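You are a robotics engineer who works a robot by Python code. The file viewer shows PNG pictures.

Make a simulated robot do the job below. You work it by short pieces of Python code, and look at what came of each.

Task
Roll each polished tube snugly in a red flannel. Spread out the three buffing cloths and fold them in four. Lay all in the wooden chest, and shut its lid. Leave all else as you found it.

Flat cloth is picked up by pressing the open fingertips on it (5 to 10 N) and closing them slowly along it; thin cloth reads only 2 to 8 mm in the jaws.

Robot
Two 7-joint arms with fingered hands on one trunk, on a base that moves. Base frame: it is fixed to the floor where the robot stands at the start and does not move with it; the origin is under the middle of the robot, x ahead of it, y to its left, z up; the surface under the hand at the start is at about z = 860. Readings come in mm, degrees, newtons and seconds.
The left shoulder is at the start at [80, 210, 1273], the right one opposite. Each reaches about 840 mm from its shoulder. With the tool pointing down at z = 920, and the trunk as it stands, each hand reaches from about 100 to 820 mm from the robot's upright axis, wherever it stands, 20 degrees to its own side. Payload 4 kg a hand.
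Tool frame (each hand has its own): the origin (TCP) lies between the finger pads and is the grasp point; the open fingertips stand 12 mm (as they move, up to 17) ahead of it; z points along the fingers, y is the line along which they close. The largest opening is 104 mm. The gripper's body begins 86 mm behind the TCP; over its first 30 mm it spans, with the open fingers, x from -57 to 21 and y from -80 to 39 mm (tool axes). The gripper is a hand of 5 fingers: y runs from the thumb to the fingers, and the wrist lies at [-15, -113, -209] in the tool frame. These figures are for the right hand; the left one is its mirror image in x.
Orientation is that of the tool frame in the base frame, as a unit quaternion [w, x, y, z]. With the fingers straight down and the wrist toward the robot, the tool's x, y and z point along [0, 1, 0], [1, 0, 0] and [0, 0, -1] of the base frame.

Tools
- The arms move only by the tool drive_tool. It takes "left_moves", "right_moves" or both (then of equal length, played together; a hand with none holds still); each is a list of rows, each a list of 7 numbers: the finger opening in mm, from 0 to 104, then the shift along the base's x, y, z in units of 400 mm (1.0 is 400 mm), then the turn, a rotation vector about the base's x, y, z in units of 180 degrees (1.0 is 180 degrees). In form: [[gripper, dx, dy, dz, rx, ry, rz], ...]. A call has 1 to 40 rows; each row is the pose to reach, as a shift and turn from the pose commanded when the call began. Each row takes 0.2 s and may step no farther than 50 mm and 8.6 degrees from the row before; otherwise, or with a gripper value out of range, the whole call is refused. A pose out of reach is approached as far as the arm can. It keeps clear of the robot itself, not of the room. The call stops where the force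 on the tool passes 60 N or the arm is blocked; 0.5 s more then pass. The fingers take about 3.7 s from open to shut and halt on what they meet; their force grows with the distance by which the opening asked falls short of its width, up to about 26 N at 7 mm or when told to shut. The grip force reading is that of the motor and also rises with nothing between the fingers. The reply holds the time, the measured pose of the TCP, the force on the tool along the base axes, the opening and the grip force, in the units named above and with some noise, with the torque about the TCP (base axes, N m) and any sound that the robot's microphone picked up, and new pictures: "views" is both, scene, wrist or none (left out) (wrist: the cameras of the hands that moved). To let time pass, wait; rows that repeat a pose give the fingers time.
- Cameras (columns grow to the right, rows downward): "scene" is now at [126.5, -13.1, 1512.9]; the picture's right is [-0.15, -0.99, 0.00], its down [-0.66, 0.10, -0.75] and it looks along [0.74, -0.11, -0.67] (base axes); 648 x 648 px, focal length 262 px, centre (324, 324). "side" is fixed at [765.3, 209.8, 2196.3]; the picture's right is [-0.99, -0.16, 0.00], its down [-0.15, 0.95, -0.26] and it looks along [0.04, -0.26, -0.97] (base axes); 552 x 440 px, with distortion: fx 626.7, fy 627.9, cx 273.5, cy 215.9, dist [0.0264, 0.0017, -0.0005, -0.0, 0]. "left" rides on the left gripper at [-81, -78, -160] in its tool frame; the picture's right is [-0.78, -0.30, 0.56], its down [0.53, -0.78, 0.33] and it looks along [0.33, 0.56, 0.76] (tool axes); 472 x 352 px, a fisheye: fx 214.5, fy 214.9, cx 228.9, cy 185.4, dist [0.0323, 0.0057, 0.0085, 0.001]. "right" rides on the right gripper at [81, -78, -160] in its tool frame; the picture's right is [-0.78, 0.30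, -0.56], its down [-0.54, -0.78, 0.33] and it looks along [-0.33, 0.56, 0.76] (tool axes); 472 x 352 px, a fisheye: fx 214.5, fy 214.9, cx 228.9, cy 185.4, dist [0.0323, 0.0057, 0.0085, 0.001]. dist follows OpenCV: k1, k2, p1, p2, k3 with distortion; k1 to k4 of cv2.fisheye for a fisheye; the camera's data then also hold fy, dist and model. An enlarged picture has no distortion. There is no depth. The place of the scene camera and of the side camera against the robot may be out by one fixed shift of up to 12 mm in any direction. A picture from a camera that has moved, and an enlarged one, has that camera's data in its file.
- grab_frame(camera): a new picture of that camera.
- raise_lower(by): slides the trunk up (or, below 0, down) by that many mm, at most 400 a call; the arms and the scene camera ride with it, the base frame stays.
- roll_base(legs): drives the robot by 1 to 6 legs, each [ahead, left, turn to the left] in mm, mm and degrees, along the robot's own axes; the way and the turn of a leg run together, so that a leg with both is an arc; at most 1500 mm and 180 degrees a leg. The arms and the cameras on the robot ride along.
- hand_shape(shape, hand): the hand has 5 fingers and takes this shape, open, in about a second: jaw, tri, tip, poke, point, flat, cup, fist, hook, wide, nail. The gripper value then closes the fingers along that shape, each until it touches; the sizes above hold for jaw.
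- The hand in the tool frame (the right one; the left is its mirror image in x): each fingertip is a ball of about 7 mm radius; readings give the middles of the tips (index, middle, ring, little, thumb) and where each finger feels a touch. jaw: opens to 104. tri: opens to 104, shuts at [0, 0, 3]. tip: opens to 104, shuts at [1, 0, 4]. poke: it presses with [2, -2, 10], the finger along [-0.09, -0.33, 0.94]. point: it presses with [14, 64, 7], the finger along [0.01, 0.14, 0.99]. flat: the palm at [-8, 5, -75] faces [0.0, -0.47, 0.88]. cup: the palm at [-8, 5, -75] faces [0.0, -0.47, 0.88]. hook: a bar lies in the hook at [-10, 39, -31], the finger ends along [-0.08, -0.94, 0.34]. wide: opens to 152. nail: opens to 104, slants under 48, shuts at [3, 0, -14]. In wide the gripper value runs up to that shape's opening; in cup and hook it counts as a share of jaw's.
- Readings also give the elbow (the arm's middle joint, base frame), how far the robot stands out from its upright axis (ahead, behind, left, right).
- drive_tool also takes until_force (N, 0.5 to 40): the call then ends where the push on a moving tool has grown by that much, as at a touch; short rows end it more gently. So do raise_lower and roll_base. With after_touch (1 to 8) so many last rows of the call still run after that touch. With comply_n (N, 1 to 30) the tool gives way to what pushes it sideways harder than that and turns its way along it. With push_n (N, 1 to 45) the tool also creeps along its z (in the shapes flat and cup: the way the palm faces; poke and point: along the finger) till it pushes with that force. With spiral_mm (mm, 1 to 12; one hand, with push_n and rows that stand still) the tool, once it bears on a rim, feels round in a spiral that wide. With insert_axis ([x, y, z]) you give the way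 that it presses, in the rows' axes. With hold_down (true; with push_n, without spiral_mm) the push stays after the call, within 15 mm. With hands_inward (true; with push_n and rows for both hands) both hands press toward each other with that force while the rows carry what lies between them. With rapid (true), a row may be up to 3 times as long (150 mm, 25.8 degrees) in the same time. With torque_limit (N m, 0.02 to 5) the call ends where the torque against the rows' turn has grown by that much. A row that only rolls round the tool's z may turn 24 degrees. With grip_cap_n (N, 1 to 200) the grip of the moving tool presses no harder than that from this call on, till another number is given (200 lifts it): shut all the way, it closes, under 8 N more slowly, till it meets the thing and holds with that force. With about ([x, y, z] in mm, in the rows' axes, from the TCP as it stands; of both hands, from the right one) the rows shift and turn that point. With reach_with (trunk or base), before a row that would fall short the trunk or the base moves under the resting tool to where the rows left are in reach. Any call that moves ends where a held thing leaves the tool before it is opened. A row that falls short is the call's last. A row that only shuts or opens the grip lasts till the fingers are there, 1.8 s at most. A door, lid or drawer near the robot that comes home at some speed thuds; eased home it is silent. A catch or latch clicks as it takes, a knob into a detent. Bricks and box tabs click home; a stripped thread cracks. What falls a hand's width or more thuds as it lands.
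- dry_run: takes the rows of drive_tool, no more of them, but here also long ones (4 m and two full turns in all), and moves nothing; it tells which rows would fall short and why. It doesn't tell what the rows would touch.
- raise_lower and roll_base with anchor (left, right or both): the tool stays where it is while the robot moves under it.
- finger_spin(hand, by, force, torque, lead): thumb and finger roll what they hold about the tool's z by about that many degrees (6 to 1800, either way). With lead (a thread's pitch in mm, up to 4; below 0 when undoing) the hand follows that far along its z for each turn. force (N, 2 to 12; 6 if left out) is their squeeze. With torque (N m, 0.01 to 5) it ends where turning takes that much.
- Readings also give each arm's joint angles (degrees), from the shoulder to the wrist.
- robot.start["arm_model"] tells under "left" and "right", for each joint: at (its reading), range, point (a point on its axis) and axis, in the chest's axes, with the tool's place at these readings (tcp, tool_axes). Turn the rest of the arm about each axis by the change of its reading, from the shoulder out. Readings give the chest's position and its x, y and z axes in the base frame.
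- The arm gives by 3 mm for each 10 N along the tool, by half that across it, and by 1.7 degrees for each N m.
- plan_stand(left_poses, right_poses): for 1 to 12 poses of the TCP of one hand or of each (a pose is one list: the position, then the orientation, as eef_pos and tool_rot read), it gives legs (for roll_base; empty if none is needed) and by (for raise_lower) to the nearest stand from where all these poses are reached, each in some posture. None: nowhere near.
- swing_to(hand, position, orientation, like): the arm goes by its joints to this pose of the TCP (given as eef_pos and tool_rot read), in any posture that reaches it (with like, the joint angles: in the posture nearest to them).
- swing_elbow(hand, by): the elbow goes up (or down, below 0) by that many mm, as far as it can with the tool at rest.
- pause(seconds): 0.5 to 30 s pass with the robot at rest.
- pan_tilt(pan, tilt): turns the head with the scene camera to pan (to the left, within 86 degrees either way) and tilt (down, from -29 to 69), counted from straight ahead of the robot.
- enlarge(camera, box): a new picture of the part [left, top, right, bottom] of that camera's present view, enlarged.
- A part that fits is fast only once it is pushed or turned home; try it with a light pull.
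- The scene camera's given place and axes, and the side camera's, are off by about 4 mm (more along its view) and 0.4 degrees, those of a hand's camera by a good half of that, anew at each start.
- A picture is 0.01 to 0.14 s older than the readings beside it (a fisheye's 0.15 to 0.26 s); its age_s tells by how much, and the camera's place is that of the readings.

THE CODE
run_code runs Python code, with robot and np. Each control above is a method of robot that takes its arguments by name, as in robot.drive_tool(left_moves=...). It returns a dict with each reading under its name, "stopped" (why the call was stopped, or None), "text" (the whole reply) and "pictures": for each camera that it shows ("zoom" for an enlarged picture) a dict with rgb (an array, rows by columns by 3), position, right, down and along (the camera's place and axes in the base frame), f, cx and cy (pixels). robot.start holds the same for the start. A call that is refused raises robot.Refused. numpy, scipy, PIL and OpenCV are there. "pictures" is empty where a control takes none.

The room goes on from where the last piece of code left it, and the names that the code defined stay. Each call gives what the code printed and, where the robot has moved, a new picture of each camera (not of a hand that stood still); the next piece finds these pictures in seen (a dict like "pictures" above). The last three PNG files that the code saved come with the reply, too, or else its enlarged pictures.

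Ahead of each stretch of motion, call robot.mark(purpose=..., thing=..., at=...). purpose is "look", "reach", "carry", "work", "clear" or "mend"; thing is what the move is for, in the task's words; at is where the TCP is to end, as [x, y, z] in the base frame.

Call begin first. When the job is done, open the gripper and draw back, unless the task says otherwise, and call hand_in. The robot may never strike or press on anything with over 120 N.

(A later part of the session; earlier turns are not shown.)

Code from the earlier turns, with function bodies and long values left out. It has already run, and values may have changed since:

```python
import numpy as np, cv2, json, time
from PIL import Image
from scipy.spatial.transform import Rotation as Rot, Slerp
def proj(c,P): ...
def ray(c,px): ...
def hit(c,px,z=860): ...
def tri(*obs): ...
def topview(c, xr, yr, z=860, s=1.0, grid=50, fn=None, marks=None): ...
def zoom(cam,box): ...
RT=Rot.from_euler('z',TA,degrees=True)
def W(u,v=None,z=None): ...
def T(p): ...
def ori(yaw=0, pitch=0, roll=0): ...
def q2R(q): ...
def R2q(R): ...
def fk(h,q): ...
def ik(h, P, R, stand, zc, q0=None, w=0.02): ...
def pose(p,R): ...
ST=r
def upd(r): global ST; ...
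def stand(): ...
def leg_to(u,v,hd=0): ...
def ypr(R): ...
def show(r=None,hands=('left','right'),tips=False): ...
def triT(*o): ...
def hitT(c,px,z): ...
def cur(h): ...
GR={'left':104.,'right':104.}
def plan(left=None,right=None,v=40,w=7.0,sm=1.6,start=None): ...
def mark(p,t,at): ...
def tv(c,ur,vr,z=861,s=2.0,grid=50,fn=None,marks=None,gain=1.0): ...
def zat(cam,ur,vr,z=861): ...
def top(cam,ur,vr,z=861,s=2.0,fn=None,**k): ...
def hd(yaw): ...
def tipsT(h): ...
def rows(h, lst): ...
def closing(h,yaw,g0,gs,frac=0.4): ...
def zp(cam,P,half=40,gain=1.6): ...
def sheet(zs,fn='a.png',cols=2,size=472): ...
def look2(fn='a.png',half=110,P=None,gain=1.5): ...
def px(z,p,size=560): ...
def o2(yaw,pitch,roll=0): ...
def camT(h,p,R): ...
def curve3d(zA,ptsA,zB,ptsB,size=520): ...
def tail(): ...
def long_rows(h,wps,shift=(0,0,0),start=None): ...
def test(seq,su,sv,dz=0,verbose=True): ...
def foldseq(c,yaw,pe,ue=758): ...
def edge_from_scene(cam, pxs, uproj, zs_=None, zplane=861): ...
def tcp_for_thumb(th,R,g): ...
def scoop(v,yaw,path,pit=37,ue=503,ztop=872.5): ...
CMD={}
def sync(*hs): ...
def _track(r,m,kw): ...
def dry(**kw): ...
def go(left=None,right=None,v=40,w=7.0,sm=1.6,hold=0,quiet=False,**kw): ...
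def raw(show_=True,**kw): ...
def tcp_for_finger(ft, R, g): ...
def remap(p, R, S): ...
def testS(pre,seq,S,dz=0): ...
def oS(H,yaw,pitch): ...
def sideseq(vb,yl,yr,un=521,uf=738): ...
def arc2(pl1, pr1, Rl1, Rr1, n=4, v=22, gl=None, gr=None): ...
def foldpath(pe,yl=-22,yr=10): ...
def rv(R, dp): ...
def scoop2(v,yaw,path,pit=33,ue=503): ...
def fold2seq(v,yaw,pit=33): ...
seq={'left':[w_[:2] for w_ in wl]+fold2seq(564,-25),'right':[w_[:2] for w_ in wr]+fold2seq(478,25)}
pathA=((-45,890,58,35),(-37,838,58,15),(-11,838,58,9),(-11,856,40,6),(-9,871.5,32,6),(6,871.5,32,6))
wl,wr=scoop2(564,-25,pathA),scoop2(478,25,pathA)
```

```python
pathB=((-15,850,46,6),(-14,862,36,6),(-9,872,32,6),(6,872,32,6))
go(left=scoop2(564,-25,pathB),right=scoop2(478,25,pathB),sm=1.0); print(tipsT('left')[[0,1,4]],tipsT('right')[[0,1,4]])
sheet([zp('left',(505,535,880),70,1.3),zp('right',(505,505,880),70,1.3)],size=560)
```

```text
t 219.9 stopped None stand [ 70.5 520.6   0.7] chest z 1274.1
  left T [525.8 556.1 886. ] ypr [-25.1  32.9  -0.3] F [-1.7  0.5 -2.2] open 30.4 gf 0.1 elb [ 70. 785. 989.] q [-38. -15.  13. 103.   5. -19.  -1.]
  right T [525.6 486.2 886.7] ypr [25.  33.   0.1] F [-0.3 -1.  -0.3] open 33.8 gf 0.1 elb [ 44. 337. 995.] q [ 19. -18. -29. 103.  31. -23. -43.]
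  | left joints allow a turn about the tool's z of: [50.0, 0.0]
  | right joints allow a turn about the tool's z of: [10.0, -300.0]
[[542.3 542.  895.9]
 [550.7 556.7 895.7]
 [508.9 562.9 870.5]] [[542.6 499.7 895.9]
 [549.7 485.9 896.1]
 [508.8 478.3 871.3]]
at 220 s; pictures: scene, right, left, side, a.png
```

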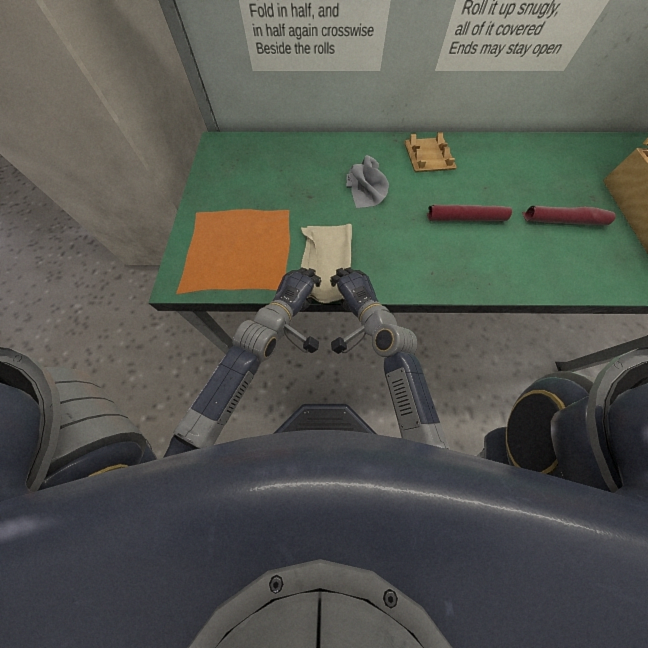

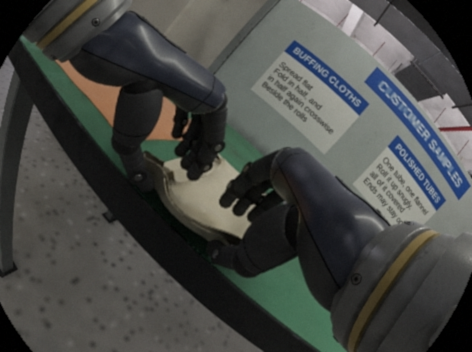

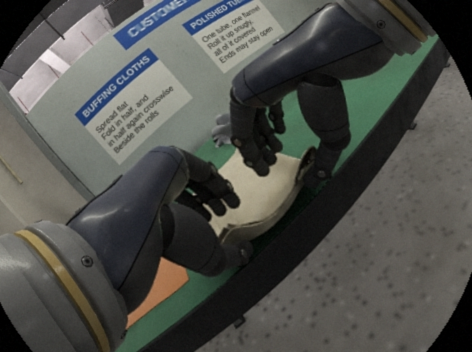

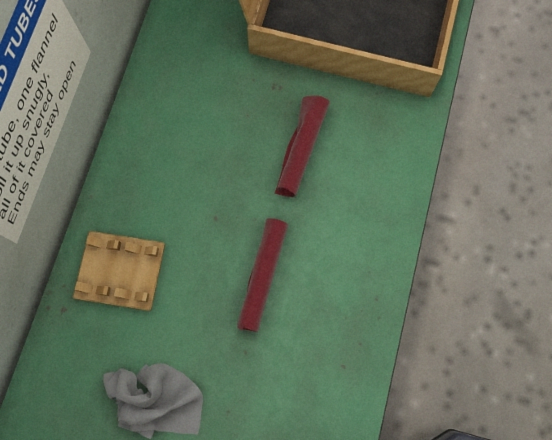

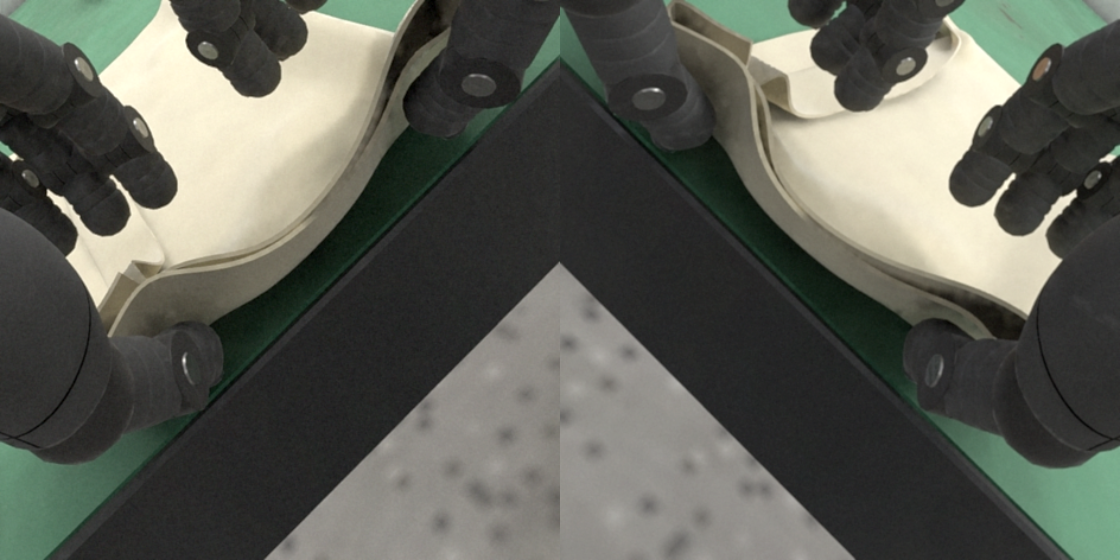

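```python
Rl,Rr=ori(-25,33),ori(25,33)
mark('work','take the folded end of the cream cloth',(513,479,878))
go(left=[((513,562,878),None,0,6)],right=[((513,480,878),None,0,6)],sm=0.6,hold=3); print(ST['left_fingertips'],ST['right_fingertips'])
s1=[zp('left',(505,535,880),60,1.3),zp('right',(505,505,880),60,1.3)]; sheet(s1,size=560)
```

```text
t 222.3 stopped None stand [ 70.5 520.6   0.7] chest z 1274.1
  left T [512.5 562.  877.3] ypr [-25.1  32.7  -0.3] F [-1.2 -0.5 -1.2] open 0.0 gf 17.8 elb [ 57. 793. 994.] q [-37. -18.  12. 103.   4. -16.  -0.]
  right T [512.4 480.6 878.1] ypr [25.1 33.1  0.1] F [1.5 0.9 0.8] open 0.0 gf 18.0 elb [  31.  332. 1000.] q [ 14. -21. -24. 104.  37. -21. -49.]
  | left_mean force: [-0.82, -0.01, -0.18]
  | right_mean force: [0.68, -0.27, 0.43]
  | right_touch: [-, -, -, -, [4.8, -12.3, 13.0]]
  | left joints allow a turn about the tool's z of: [40.0, 0.0]
  | right joints allow a turn about the tool's z of: [10.0, -300.0]
[[-12.0, 6.1, 5.5], [12.7, 4.3, 3.1], [27.5, -0.4, 0.2], [43.7, 1.6, -12.7], [-1.9, -4.4, 3.8]] [[10.4, 1.2, 4.1], [-11.9, 3.9, 5.4], [-28.3, -0.3, 1.2], [-43.3, 2.0, -11.8], [1.3, -8.0, 4.8]]
at 222 s; pictures: scene, right, left, side, a.png
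```

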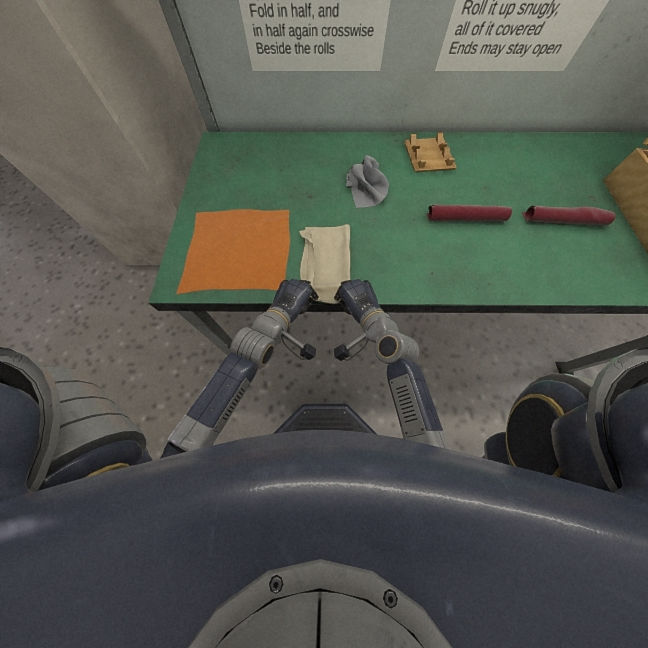

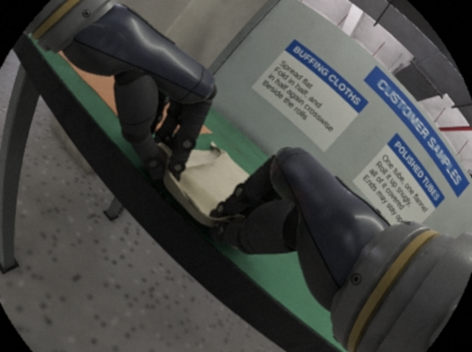

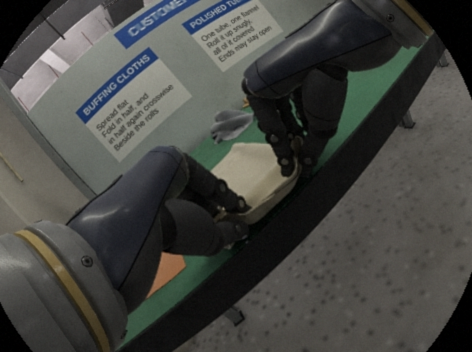

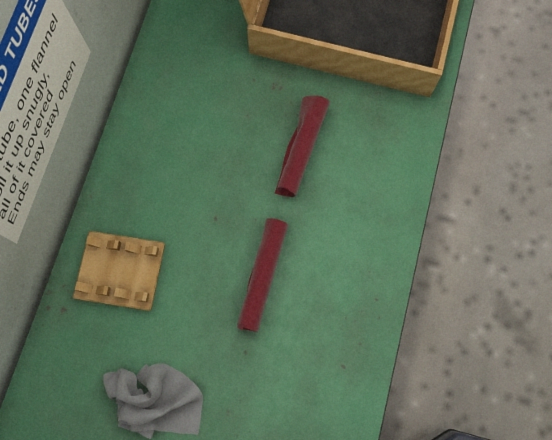

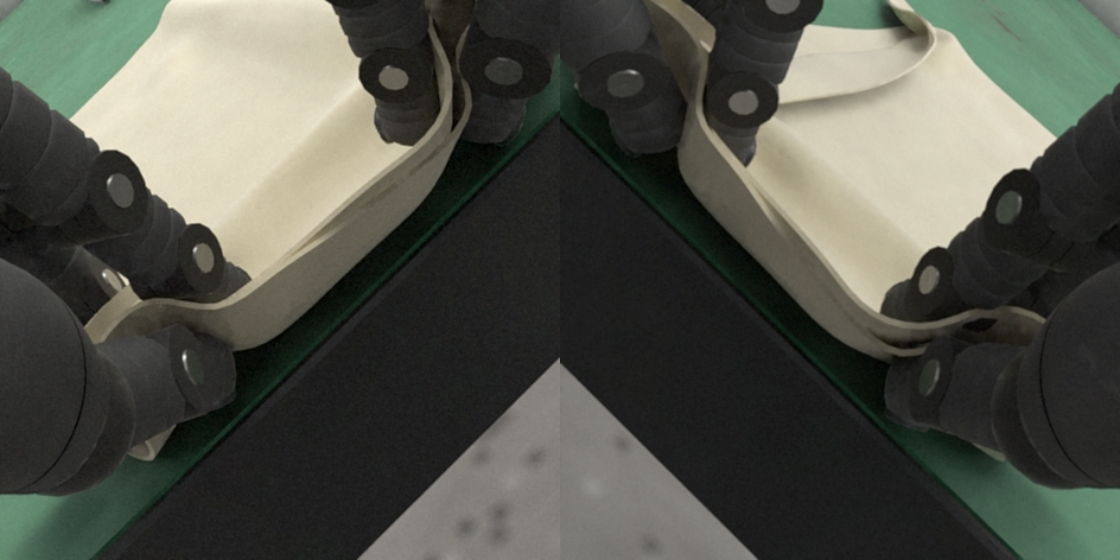

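```python
mark('work','second fold of the cream cloth',(430,480,995))
def both(wps,vl,vr,Rl,Rr,g=None):
    return dict(left=[((u,vl,z),rv(Rl,dp),g,sp) for u,z,dp,sp in wps],right=[((u,vr,z),rv(Rr,dp),g,sp) for u,z,dp,sp in wps])
go(**both([(500,900,-4,10),(462,955,-14,16),(432,992,-22,14)],562,480,Rl,Rr))
zs_=top('scene',(450,820),(400,640),s=2.5,grid=20); sheet([zp('left',(520,520,900),100,1.2),zp('right',(520,520,900),100,1.2)],size=560)
```

```text
t 225.3 stopped None stand [ 70.5 520.6   0.7] chest z 1274.0
  left T [431.8 561.9 991. ] ypr [-23.4  12.7  -9.3] F [-0.1 -0.3 -1.5] open 0.0 gf 17.5 elb [ 89. 767. 981.] q [-35. -10.  11. 133.   7. -74.   7.]
  right T [432.3 480.2 991.9] ypr [23.2 13.1  8.9] F [ 0.2 -1.5 -2.1] open 0.0 gf 17.6 elb [ 60. 350. 990.] q [ 32. -17. -49. 134.   3. -74.  -8.]
  | left joints allow a turn about the tool's z of: [80.0, -70.0]
  | right joints allow a turn about the tool's z of: [150.0, -250.0]
at 225 s; pictures: scene, right, left, side, scene_top.png, a.png
```

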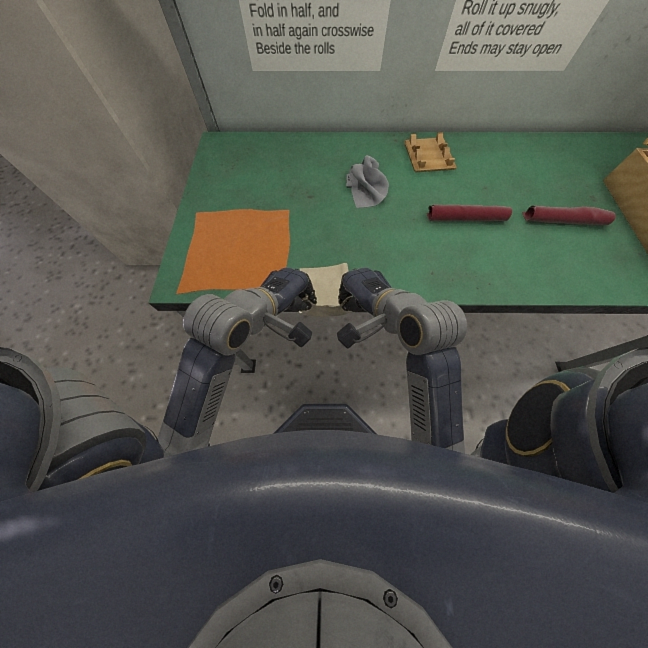

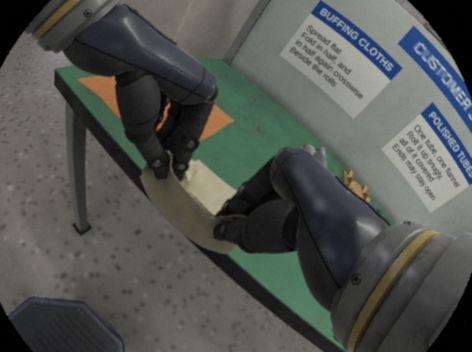

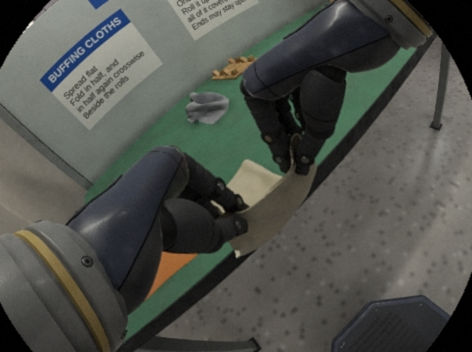

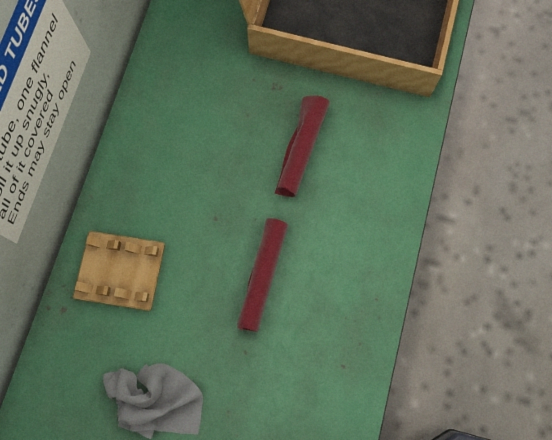

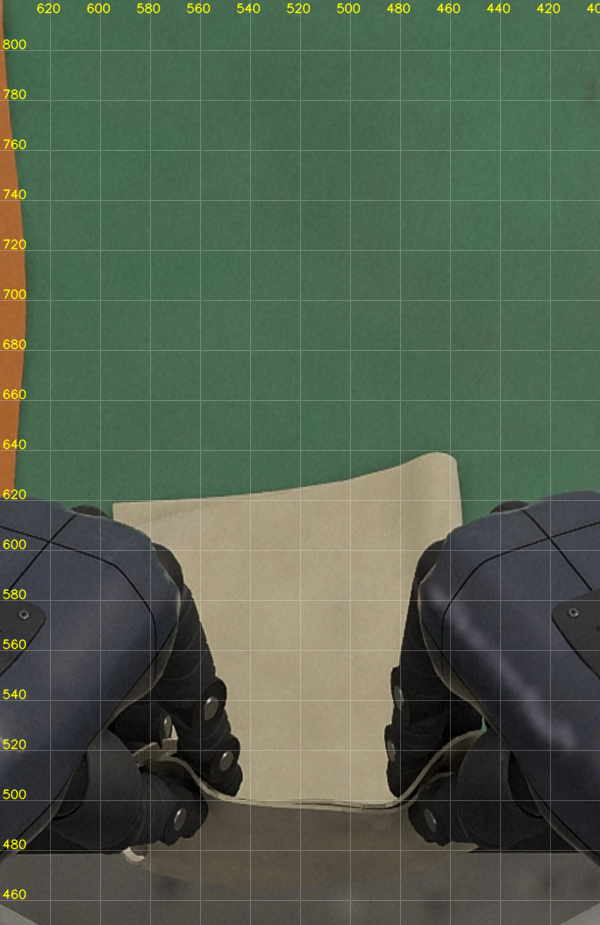

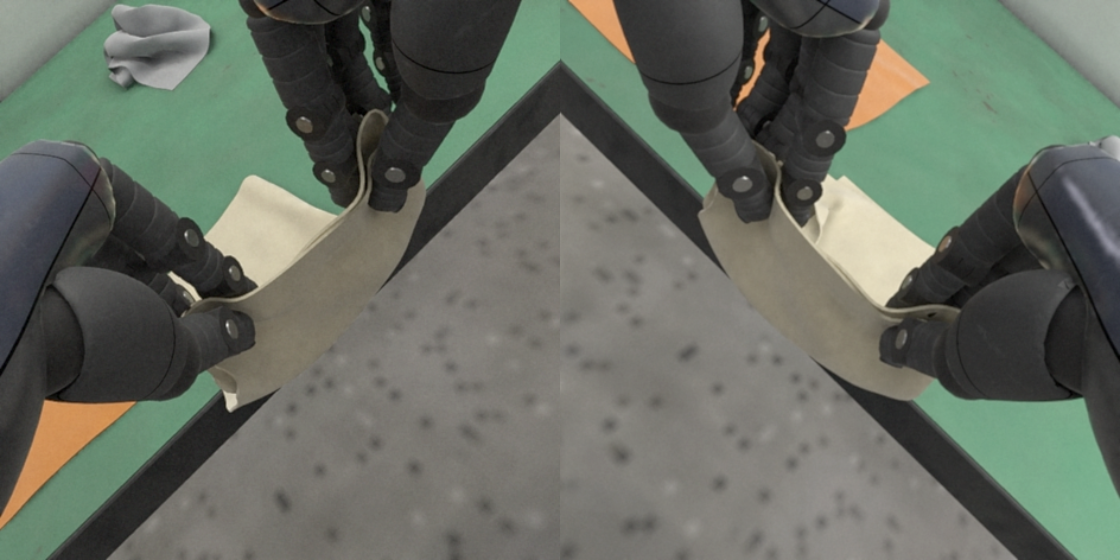

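```python
mark('work','second fold of the cream cloth',(612,484,888))
kw=both([(480,992,-32,14),(550,948,-50,16),(606,890,-68,12)],566,484,Rl,Rr)
kw['right'][-1]=((612,484,890),)+kw['right'][-1][1:]
dry(**kw); go(**kw,w=6)
zs_=top('scene',(450,680),(400,640),s=2.5,grid=20,z=868); sheet([zp('left',(570,520,880),100,1.2),zp('right',(570,520,880),100,1.2)],size=560)
```

```text
18 rows: every row is in reach
t 229.4 stopped None stand [ 70.5 520.6   0.7] chest z 1274.3
  left T [606.2 565.5 889.6] ypr [-10.  -32.9 -23.2] F [ 0.4 -1.3  0.1] open 0.0 gf 18.3 elb [ 343.  667. 1054.] q [-17.  46.  20.  51.   9. -95.  -6.]
  right T [611.7 483.6 890.4] ypr [  9.9 -32.9  23.1] F [ 0.3 -4.6 -0.5] open 0.0 gf 17.6 elb [ 370.  265. 1072.] q [  9.  51. -40.  50.  52. -84.  12.]
  | left joints allow a turn about the tool's z of: [50.0, -80.0]
  | right joints allow a turn about the tool's z of: [80.0, -50.0]
at 229 s; pictures: scene, right, left, side, scene_top.png, a.png
```

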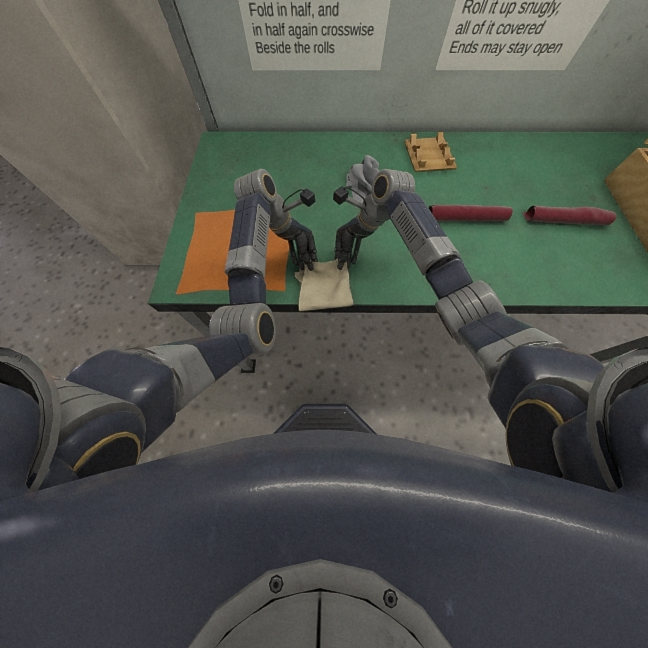

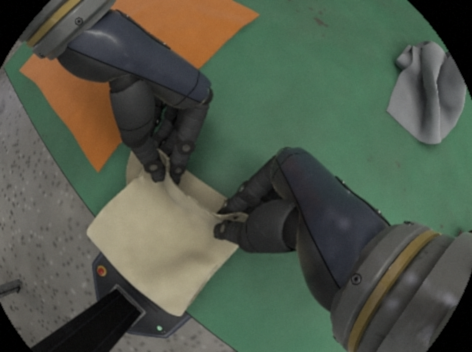

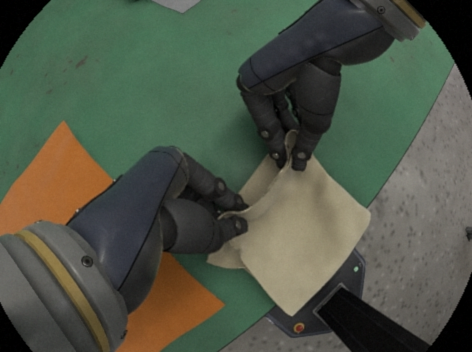

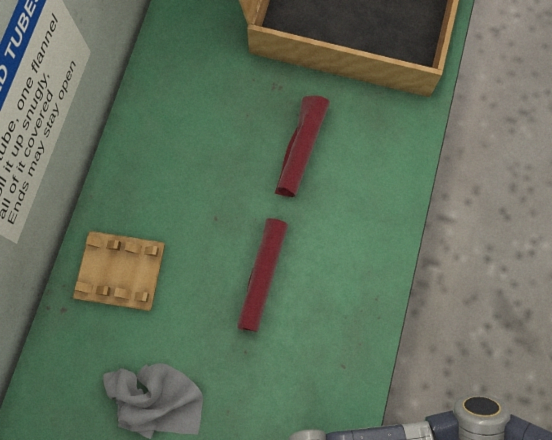

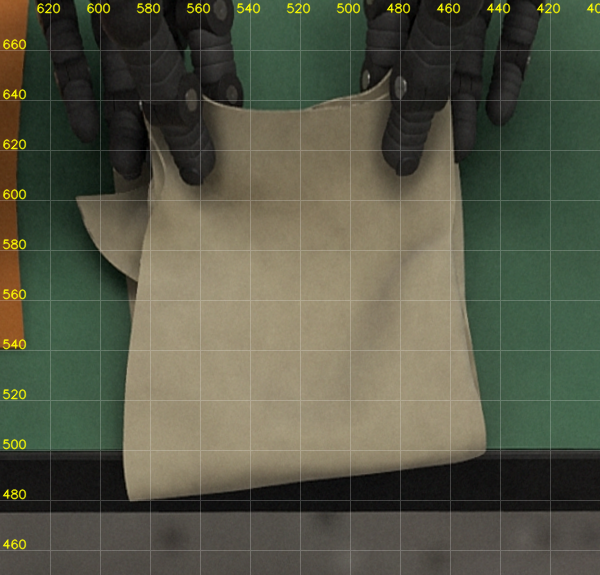

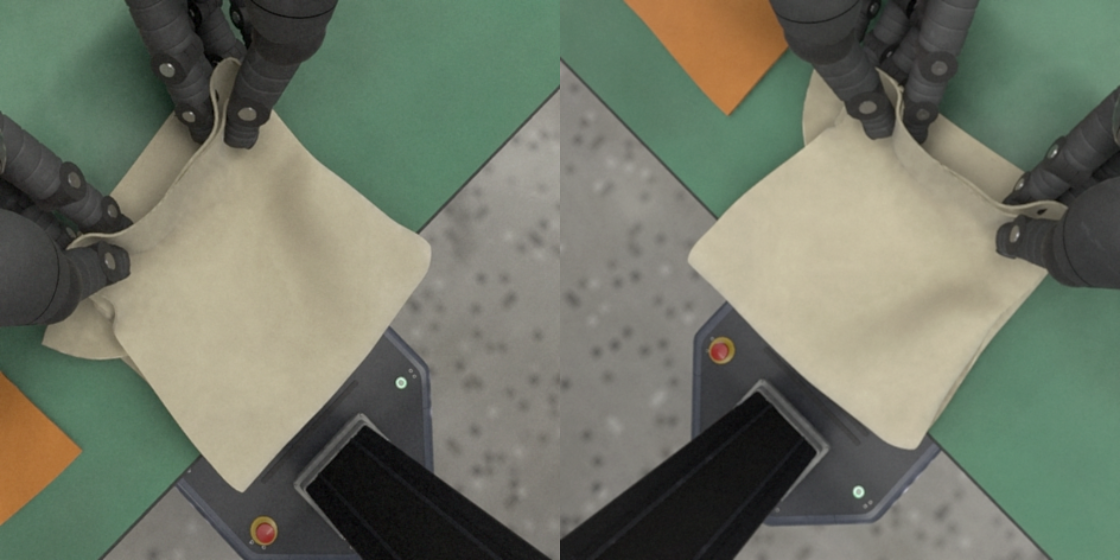

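```python
show()
print(CMD, GR)
look2('a.png',110)
top('scene',(440,1000),(380,980),s=1.5,fn='b.png')
Image.fromarray(robot.grab_frame(camera='scene')['pictures']['scene']['rgb']).save('c.png')
```

```text
t 229.4 stopped None stand [ 70.5 520.6   0.7] chest z 1274.3
  left T [606.2 565.5 889.6] ypr [-10.  -32.9 -23.2] F [ 0.4 -1.3  0.1] open 0.0 gf 18.3 elb [ 343.  667. 1054.] q [-17.  46.  20.  51.   9. -95.  -6.]
  right T [611.7 483.6 890.4] ypr [  9.9 -32.9  23.1] F [ 0.3 -4.6 -0.5] open 0.0 gf 17.6 elb [ 370.  265. 1072.] q [  9.  51. -40.  50.  52. -84.  12.]
  | left joints allow a turn about the tool's z of: [50.0, -80.0]
  | right joints allow a turn about the tool's z of: [80.0, -50.0]
{'left': (array([606., 566., 890.]), Rotation.from_matrix(array([[ 0.25681257,  0.74605353, -0.61437076],
                            [ 0.8834619 , -0.43895604, -0.16374572],
                            [-0.39184483, -0.5007212 , -0.7718393 ]]))), 'right': (array([612., 484., 890.]), Rotation.from_matrix(array([[-0.05790645,  0.82384144, -0.5638547 ],
                            [ 0.91820721,  0.26563802,  0.29382302],
                            [ 0.39184483, -0.5007212 , -0.7718393 ]])))} {'left': np.float64(0.0), 'right': np.float64(0.0)}
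at 229 s; pictures: a.png, b.png, c.png
```

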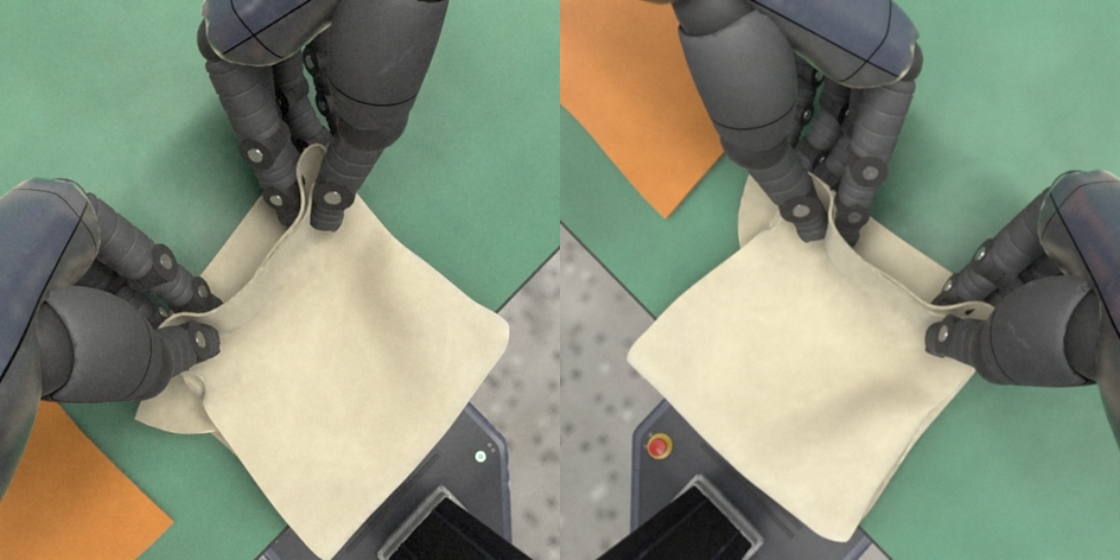

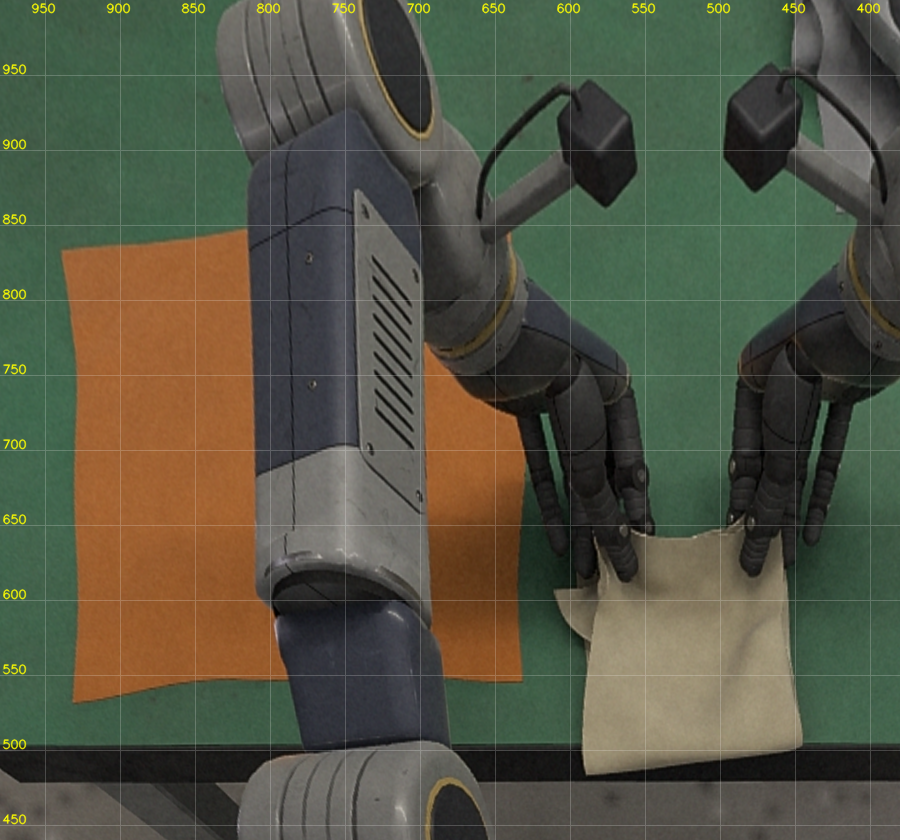

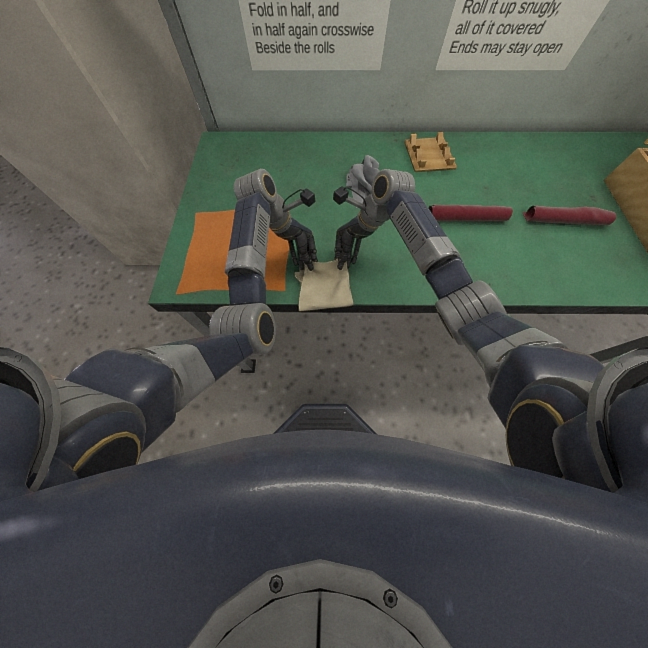

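```python
print(tipsT('left')); print(tipsT('right'))
Rl=ori(-25,33); Rr=ori(25,33)
def tipsat(h,p,R,g):
    op=np.array([[6,59,3],[-11,59,4],[-28,60,0],[-43,57,-19],[0,-60,2]],float); sh=np.array([[6,7,4],[-11,7,4],[-27,8,0],[-42,10,-12],[0,-8,3]],float)
    t=sh+(op-sh)*g/104
    if h=='left': t=t*[-1,1,1]
    return (np.array(p,float)+T(R.apply(t))).round(0)
for p,dp,g in [((608,566,886),-68,0),((614,566,888),-68,22),((640,566,888),-60,24),((665,566,895),-50,24)]:
    print(p,dp,g,tipsat('left',p,rv(Rl,dp),g).tolist())
```

```text
[[607.9 550.5 884.8]
 [607.  574.4 881.7]
 [610.1 590.5 878.8]
 [621.9 607.5 881.4]
 [602.  561.7 889.5]]
[[613.9 489.4 883.7]
 [613.5 475.5 879.6]
 [615.3 458.2 878.5]
 [627.1 442.4 881.5]
 [605.1 482.1 889.3]]
(608, 566, 886) -68 0 [[610.0, 557.0, 882.0], [613.0, 573.0, 875.0], [619.0, 588.0, 871.0], [630.0, 603.0, 874.0], [600.0, 568.0, 888.0]]
(614, 566, 888) -68 22 [[625.0, 553.0, 878.0], [628.0, 569.0, 872.0], [633.0, 584.0, 868.0], [644.0, 600.0, 872.0], [597.0, 572.0, 895.0]]
(640, 566, 888) -60 24 [[653.0, 553.0, 880.0], [657.0, 568.0, 873.0], [663.0, 584.0, 870.0], [673.0, 600.0, 876.0], [622.0, 572.0, 893.0]]
(665, 566, 895) -50 24 [[679.0, 553.0, 889.0], [684.0, 568.0, 883.0], [691.0, 584.0, 882.0], [700.0, 600.0, 889.0], [646.0, 572.0, 897.0]]
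at 229 s; pictures: none, as the robot has not moved
```

```python
mark('clear','cream buffing cloth',(660,566,935))
def bothg(wps,vl,vr,Rl,Rr,du=0):
    return dict(left=[((u,vl,z),rv(Rl,dp),g,sp) for u,z,dp,g,sp in wps],right=[((u+du,vr,z),rv(Rr,dp),g,sp) for u,z,dp,g,sp in wps])
seq=bothg([(609,887,-68,0,5),(617,889,-66,18,4),(620,889,-65,20,3),(642,887,-58,22,8),(668,894,-50,24,12),(675,950,-35,30,20)],566,484,Rl,Rr,du=5)
dry(**seq)
go(**seq,sm=1.2)
look2('a.png',120,P=(570,520,865))
top('scene',(440,800),(380,740),s=2.5,fn='b.png')
```

```text
15 rows: every row is in reach
t 232.8 stopped None stand [ 70.5 520.6   0.7] chest z 1274.0
  left T [674.8 566.1 949.3] ypr [-20.9   0.4 -14.2] F [-0.7 -1.1  0.7] open 29.5 gf 0.2 elb [ 312.  667. 1030.] q [-20.  39.  18.  72.  12. -78. -14.]
  right T [679.7 483.5 950. ] ypr [21.   0.8 14.1] F [-0.4 -1.2  0.6] open 29.8 gf 0.1 elb [ 342.  243. 1051.] q [ 16.  45. -43.  72.  38. -66.  10.]
  | left joints allow a turn about the tool's z of: [80.0, -120.0]
  | right joints allow a turn about the tool's z of: [110.0, -80.0]
at 233 s; pictures: scene, right, left, side, a.png, b.png
```

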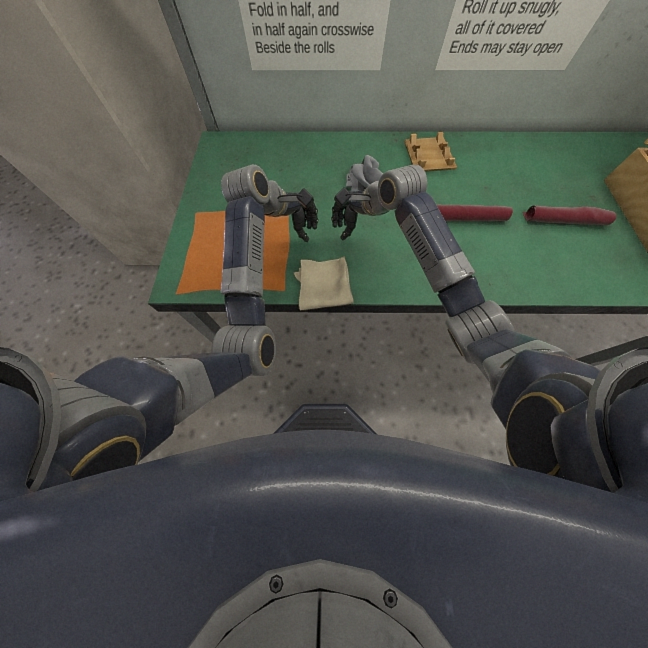

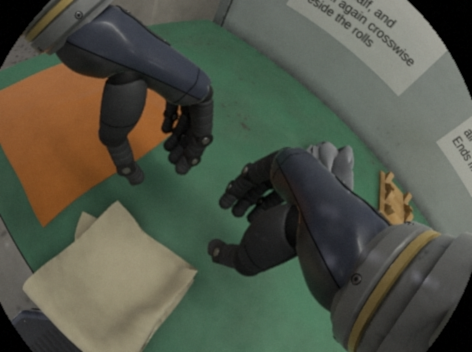

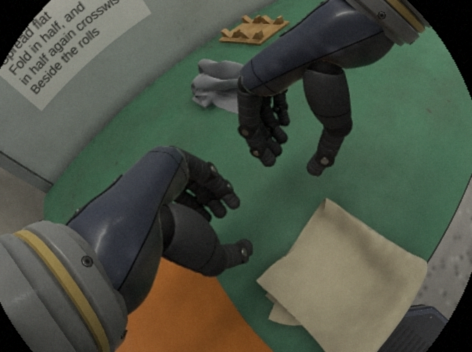

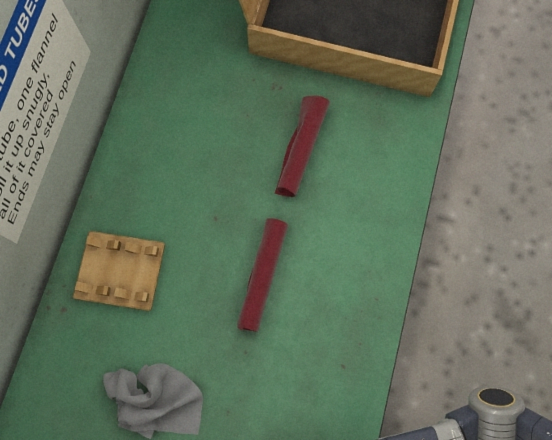

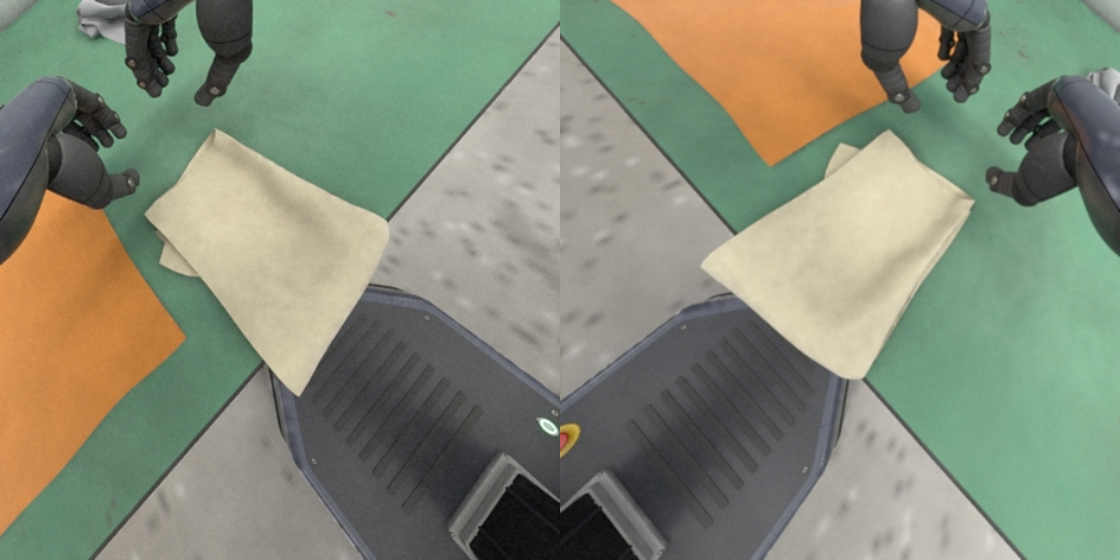

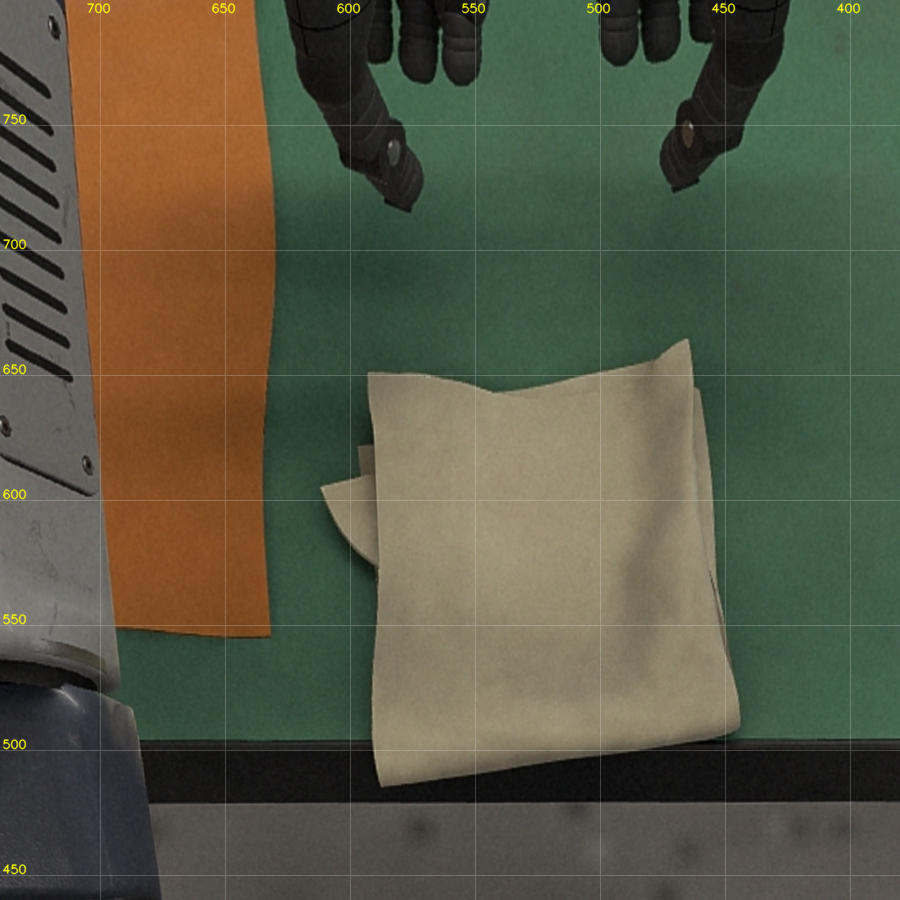

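```python
mark('reach','orange buffing cloth',(677,785,950))
r=upd(robot.roll_base(legs=[leg_to(70,785,0)])); sync(); show()
z1=top('scene',(440,900),(580,1010),s=2.0,fn='b.png')
```

```text
t 235.2 stopped None stand [ 70.4 786.    0. ] chest z 1274.0
  left T [676.2 824.1 948.9] ypr [-21.6   0.3 -14.2] F [ 0.8 -1.3 -1.7] open 29.5 gf 0.0 elb [ 314.  929. 1030.] q [-20.  39.  18.  72.  12. -78. -14.]
  right T [680.  742.2 949.9] ypr [20.2  0.8 14.2] F [-0.7 -0.8 -0.9] open 30.0 gf 0.0 elb [ 340.  504. 1052.] q [ 16.  45. -43.  72.  38. -66.  10.]
at 235 s; pictures: scene, right, left, side, b.png
```

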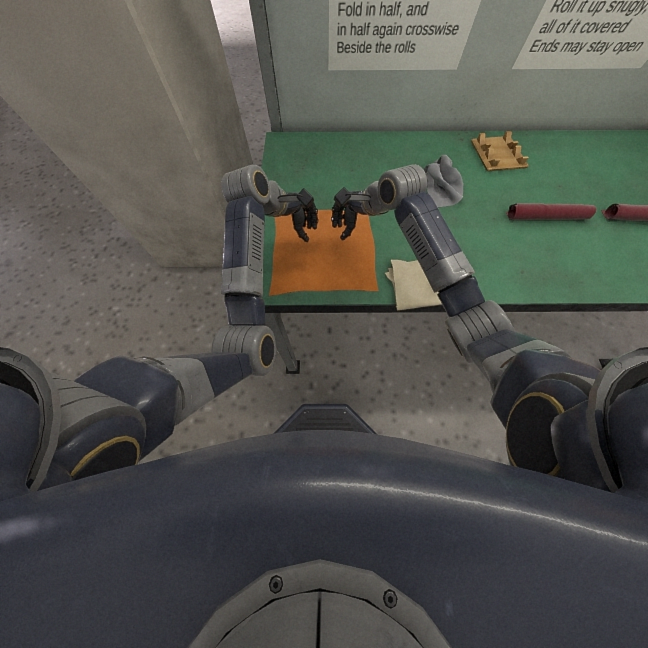

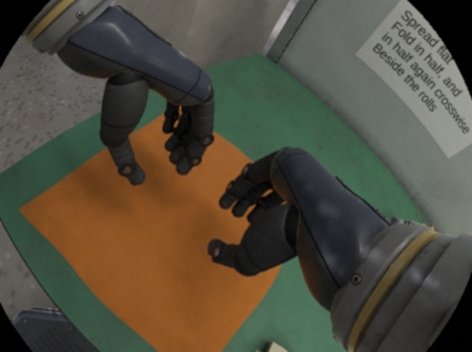

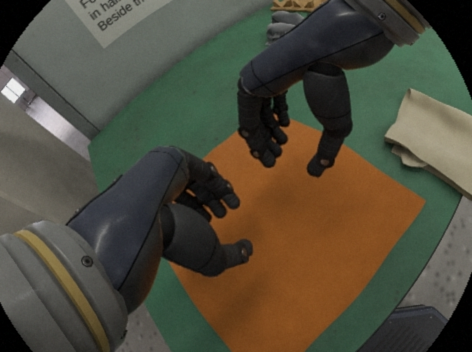

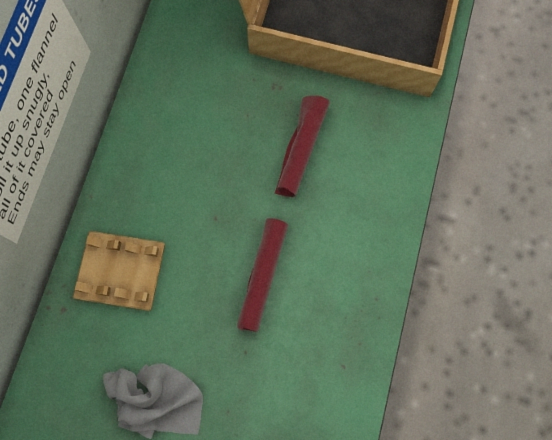

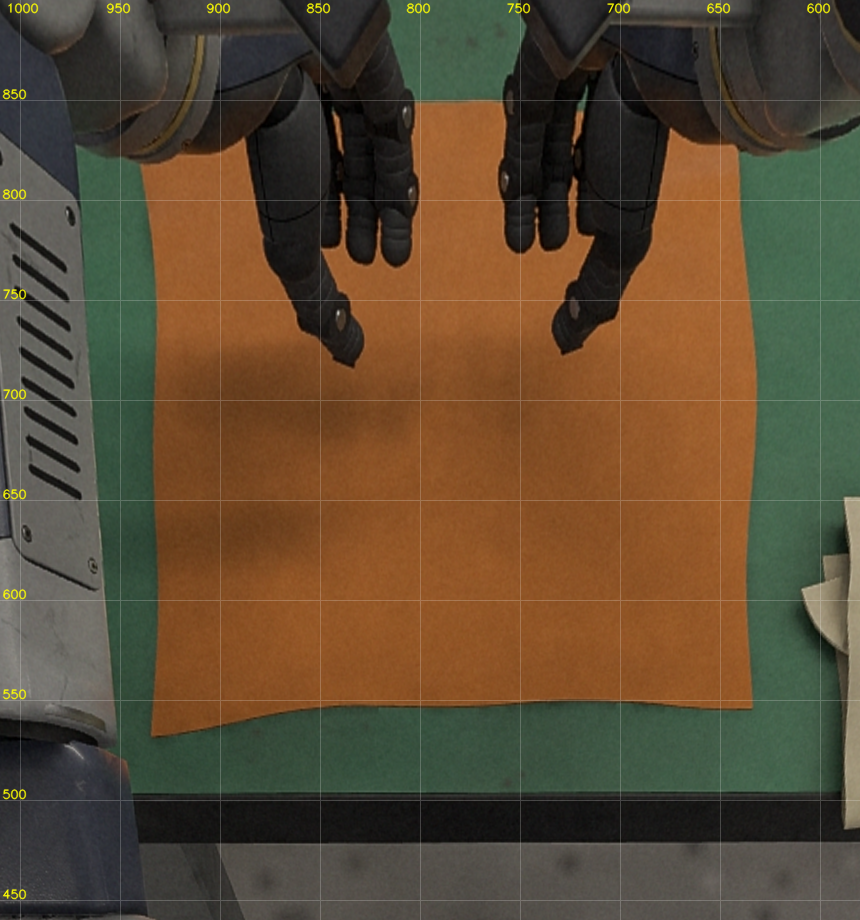

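```python
RL=ori(-10,25); RR=ori(10,25)
pL=tcp_for_finger((584,887,865.5),RL,100); pR=tcp_for_finger((590,680,865.5),RR,100)
print(pL,pR,tipsat('left',pL,RL,100).tolist(),tipsat('right',pR,RR,100).tolist())
up=np.array([0,0,1.])
seq=dict(left=[(pL+[8,0,80],RL,92,35),(pL+14*up,RL,100,25),(pL,RL,100,7)],right=[(pR+[8,0,80],RR,92,35),(pR+14*up,RR,100,25),(pR,RR,100,7)])
dry(**seq)
```

```text
[531.54372927 896.24945584 844.85472867] [537.54372927 670.75054416 844.85472867] [[583.0, 881.0, 866.0], [586.0, 898.0, 865.0], [588.0, 915.0, 869.0], [580.0, 931.0, 885.0], [481.0, 905.0, 818.0]] [[589.0, 686.0, 866.0], [592.0, 669.0, 865.0], [594.0, 652.0, 869.0], [586.0, 636.0, 885.0], [487.0, 662.0, 818.0]]
17 rows: every row is in reach
at 235 s; pictures: scene, side
```

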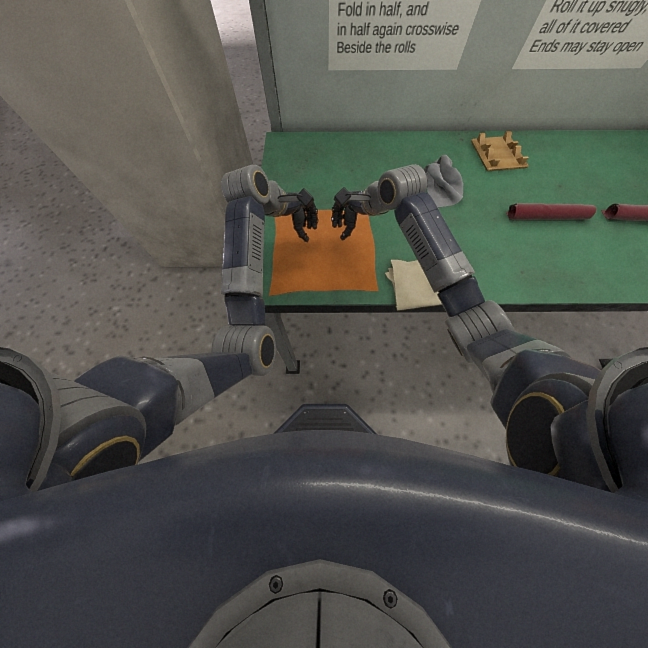

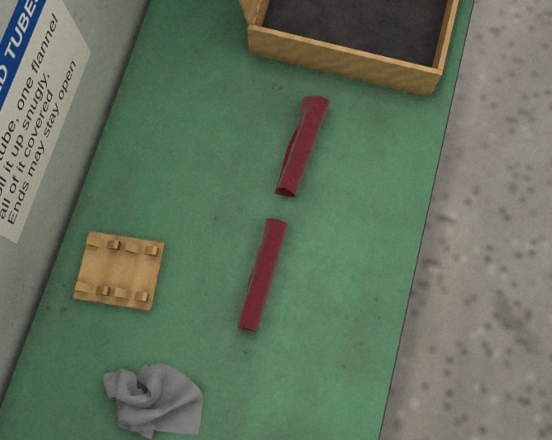

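```python
mark('reach','orange buffing cloth',pL)
go(**seq)
Fl,Fr=ST['left_contact_force'][2],ST['right_contact_force'][2]
print(Fl,Fr)
if ST['stopped'] is None and 2.0<Fl<20 and 2.0<Fr<20:
    mark('work','orange buffing cloth',pL-[57,0,0])
    go(left=[(pL-[57,0,0],RL,100,10)],right=[(pR-[64,0,0],RR,100,10)])
z1=top('scene',(440,900),(580,1010),s=2.0,fn='b.png')
zs=[zp('left',(500,890,860),80),zp('right',(500,675,860),80)]; sheet(zs,'a.png',size=560)
```

```text
t 239.0 stopped None stand [ 70.5 786.    0. ] chest z 1274.1
  left T [531.6 895.6 847.4] ypr [-10.   25.5  -0.1] F [-2.7  0.4  2.5] open 97.6 gf 0.1 elb [  59. 1037.  991.] q [-26. -16.   8. 101. -15. -24.  20.]
  right T [536.6 670.4 846.8] ypr [ 9.9 25.3  0.1] F [0.2 0.6 2.7] open 98.2 gf 0.2 elb [ 49. 629. 996.] q [ 34. -19. -34. 101.  12. -24. -26.]
  | left joints allow a turn about the tool's z of: [70.0, -160.0]
  | right joints allow a turn about the tool's z of: [0.0, -290.0]
2.5 2.7
t 241.0 stopped None stand [ 70.5 786.    0. ] chest z 1274.0
  left T [474.  895.4 846.4] ypr [-10.   25.3   0.1] F [ 0.6 -0.5  1. ] open 95.2 gf 0.0 elb [   5. 1044. 1016.] q [-18. -27.  -1. 108. -26. -21.  29.]
  right T [473.  670.1 846.2] ypr [ 9.9 25.3  0.1] F [-0.4 -0.2  2. ] open 97.6 gf 0.1 elb [ -11.  632. 1027.] q [ 22. -31. -21. 108.  20. -19. -34.]
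  | left joints allow a turn about the tool's z of: [60.0, -40.0]
  | right joints allow a turn about the tool's z of: [0.0, -160.0]
at 241 s; pictures: scene, right, left, side, b.png, a.png
```

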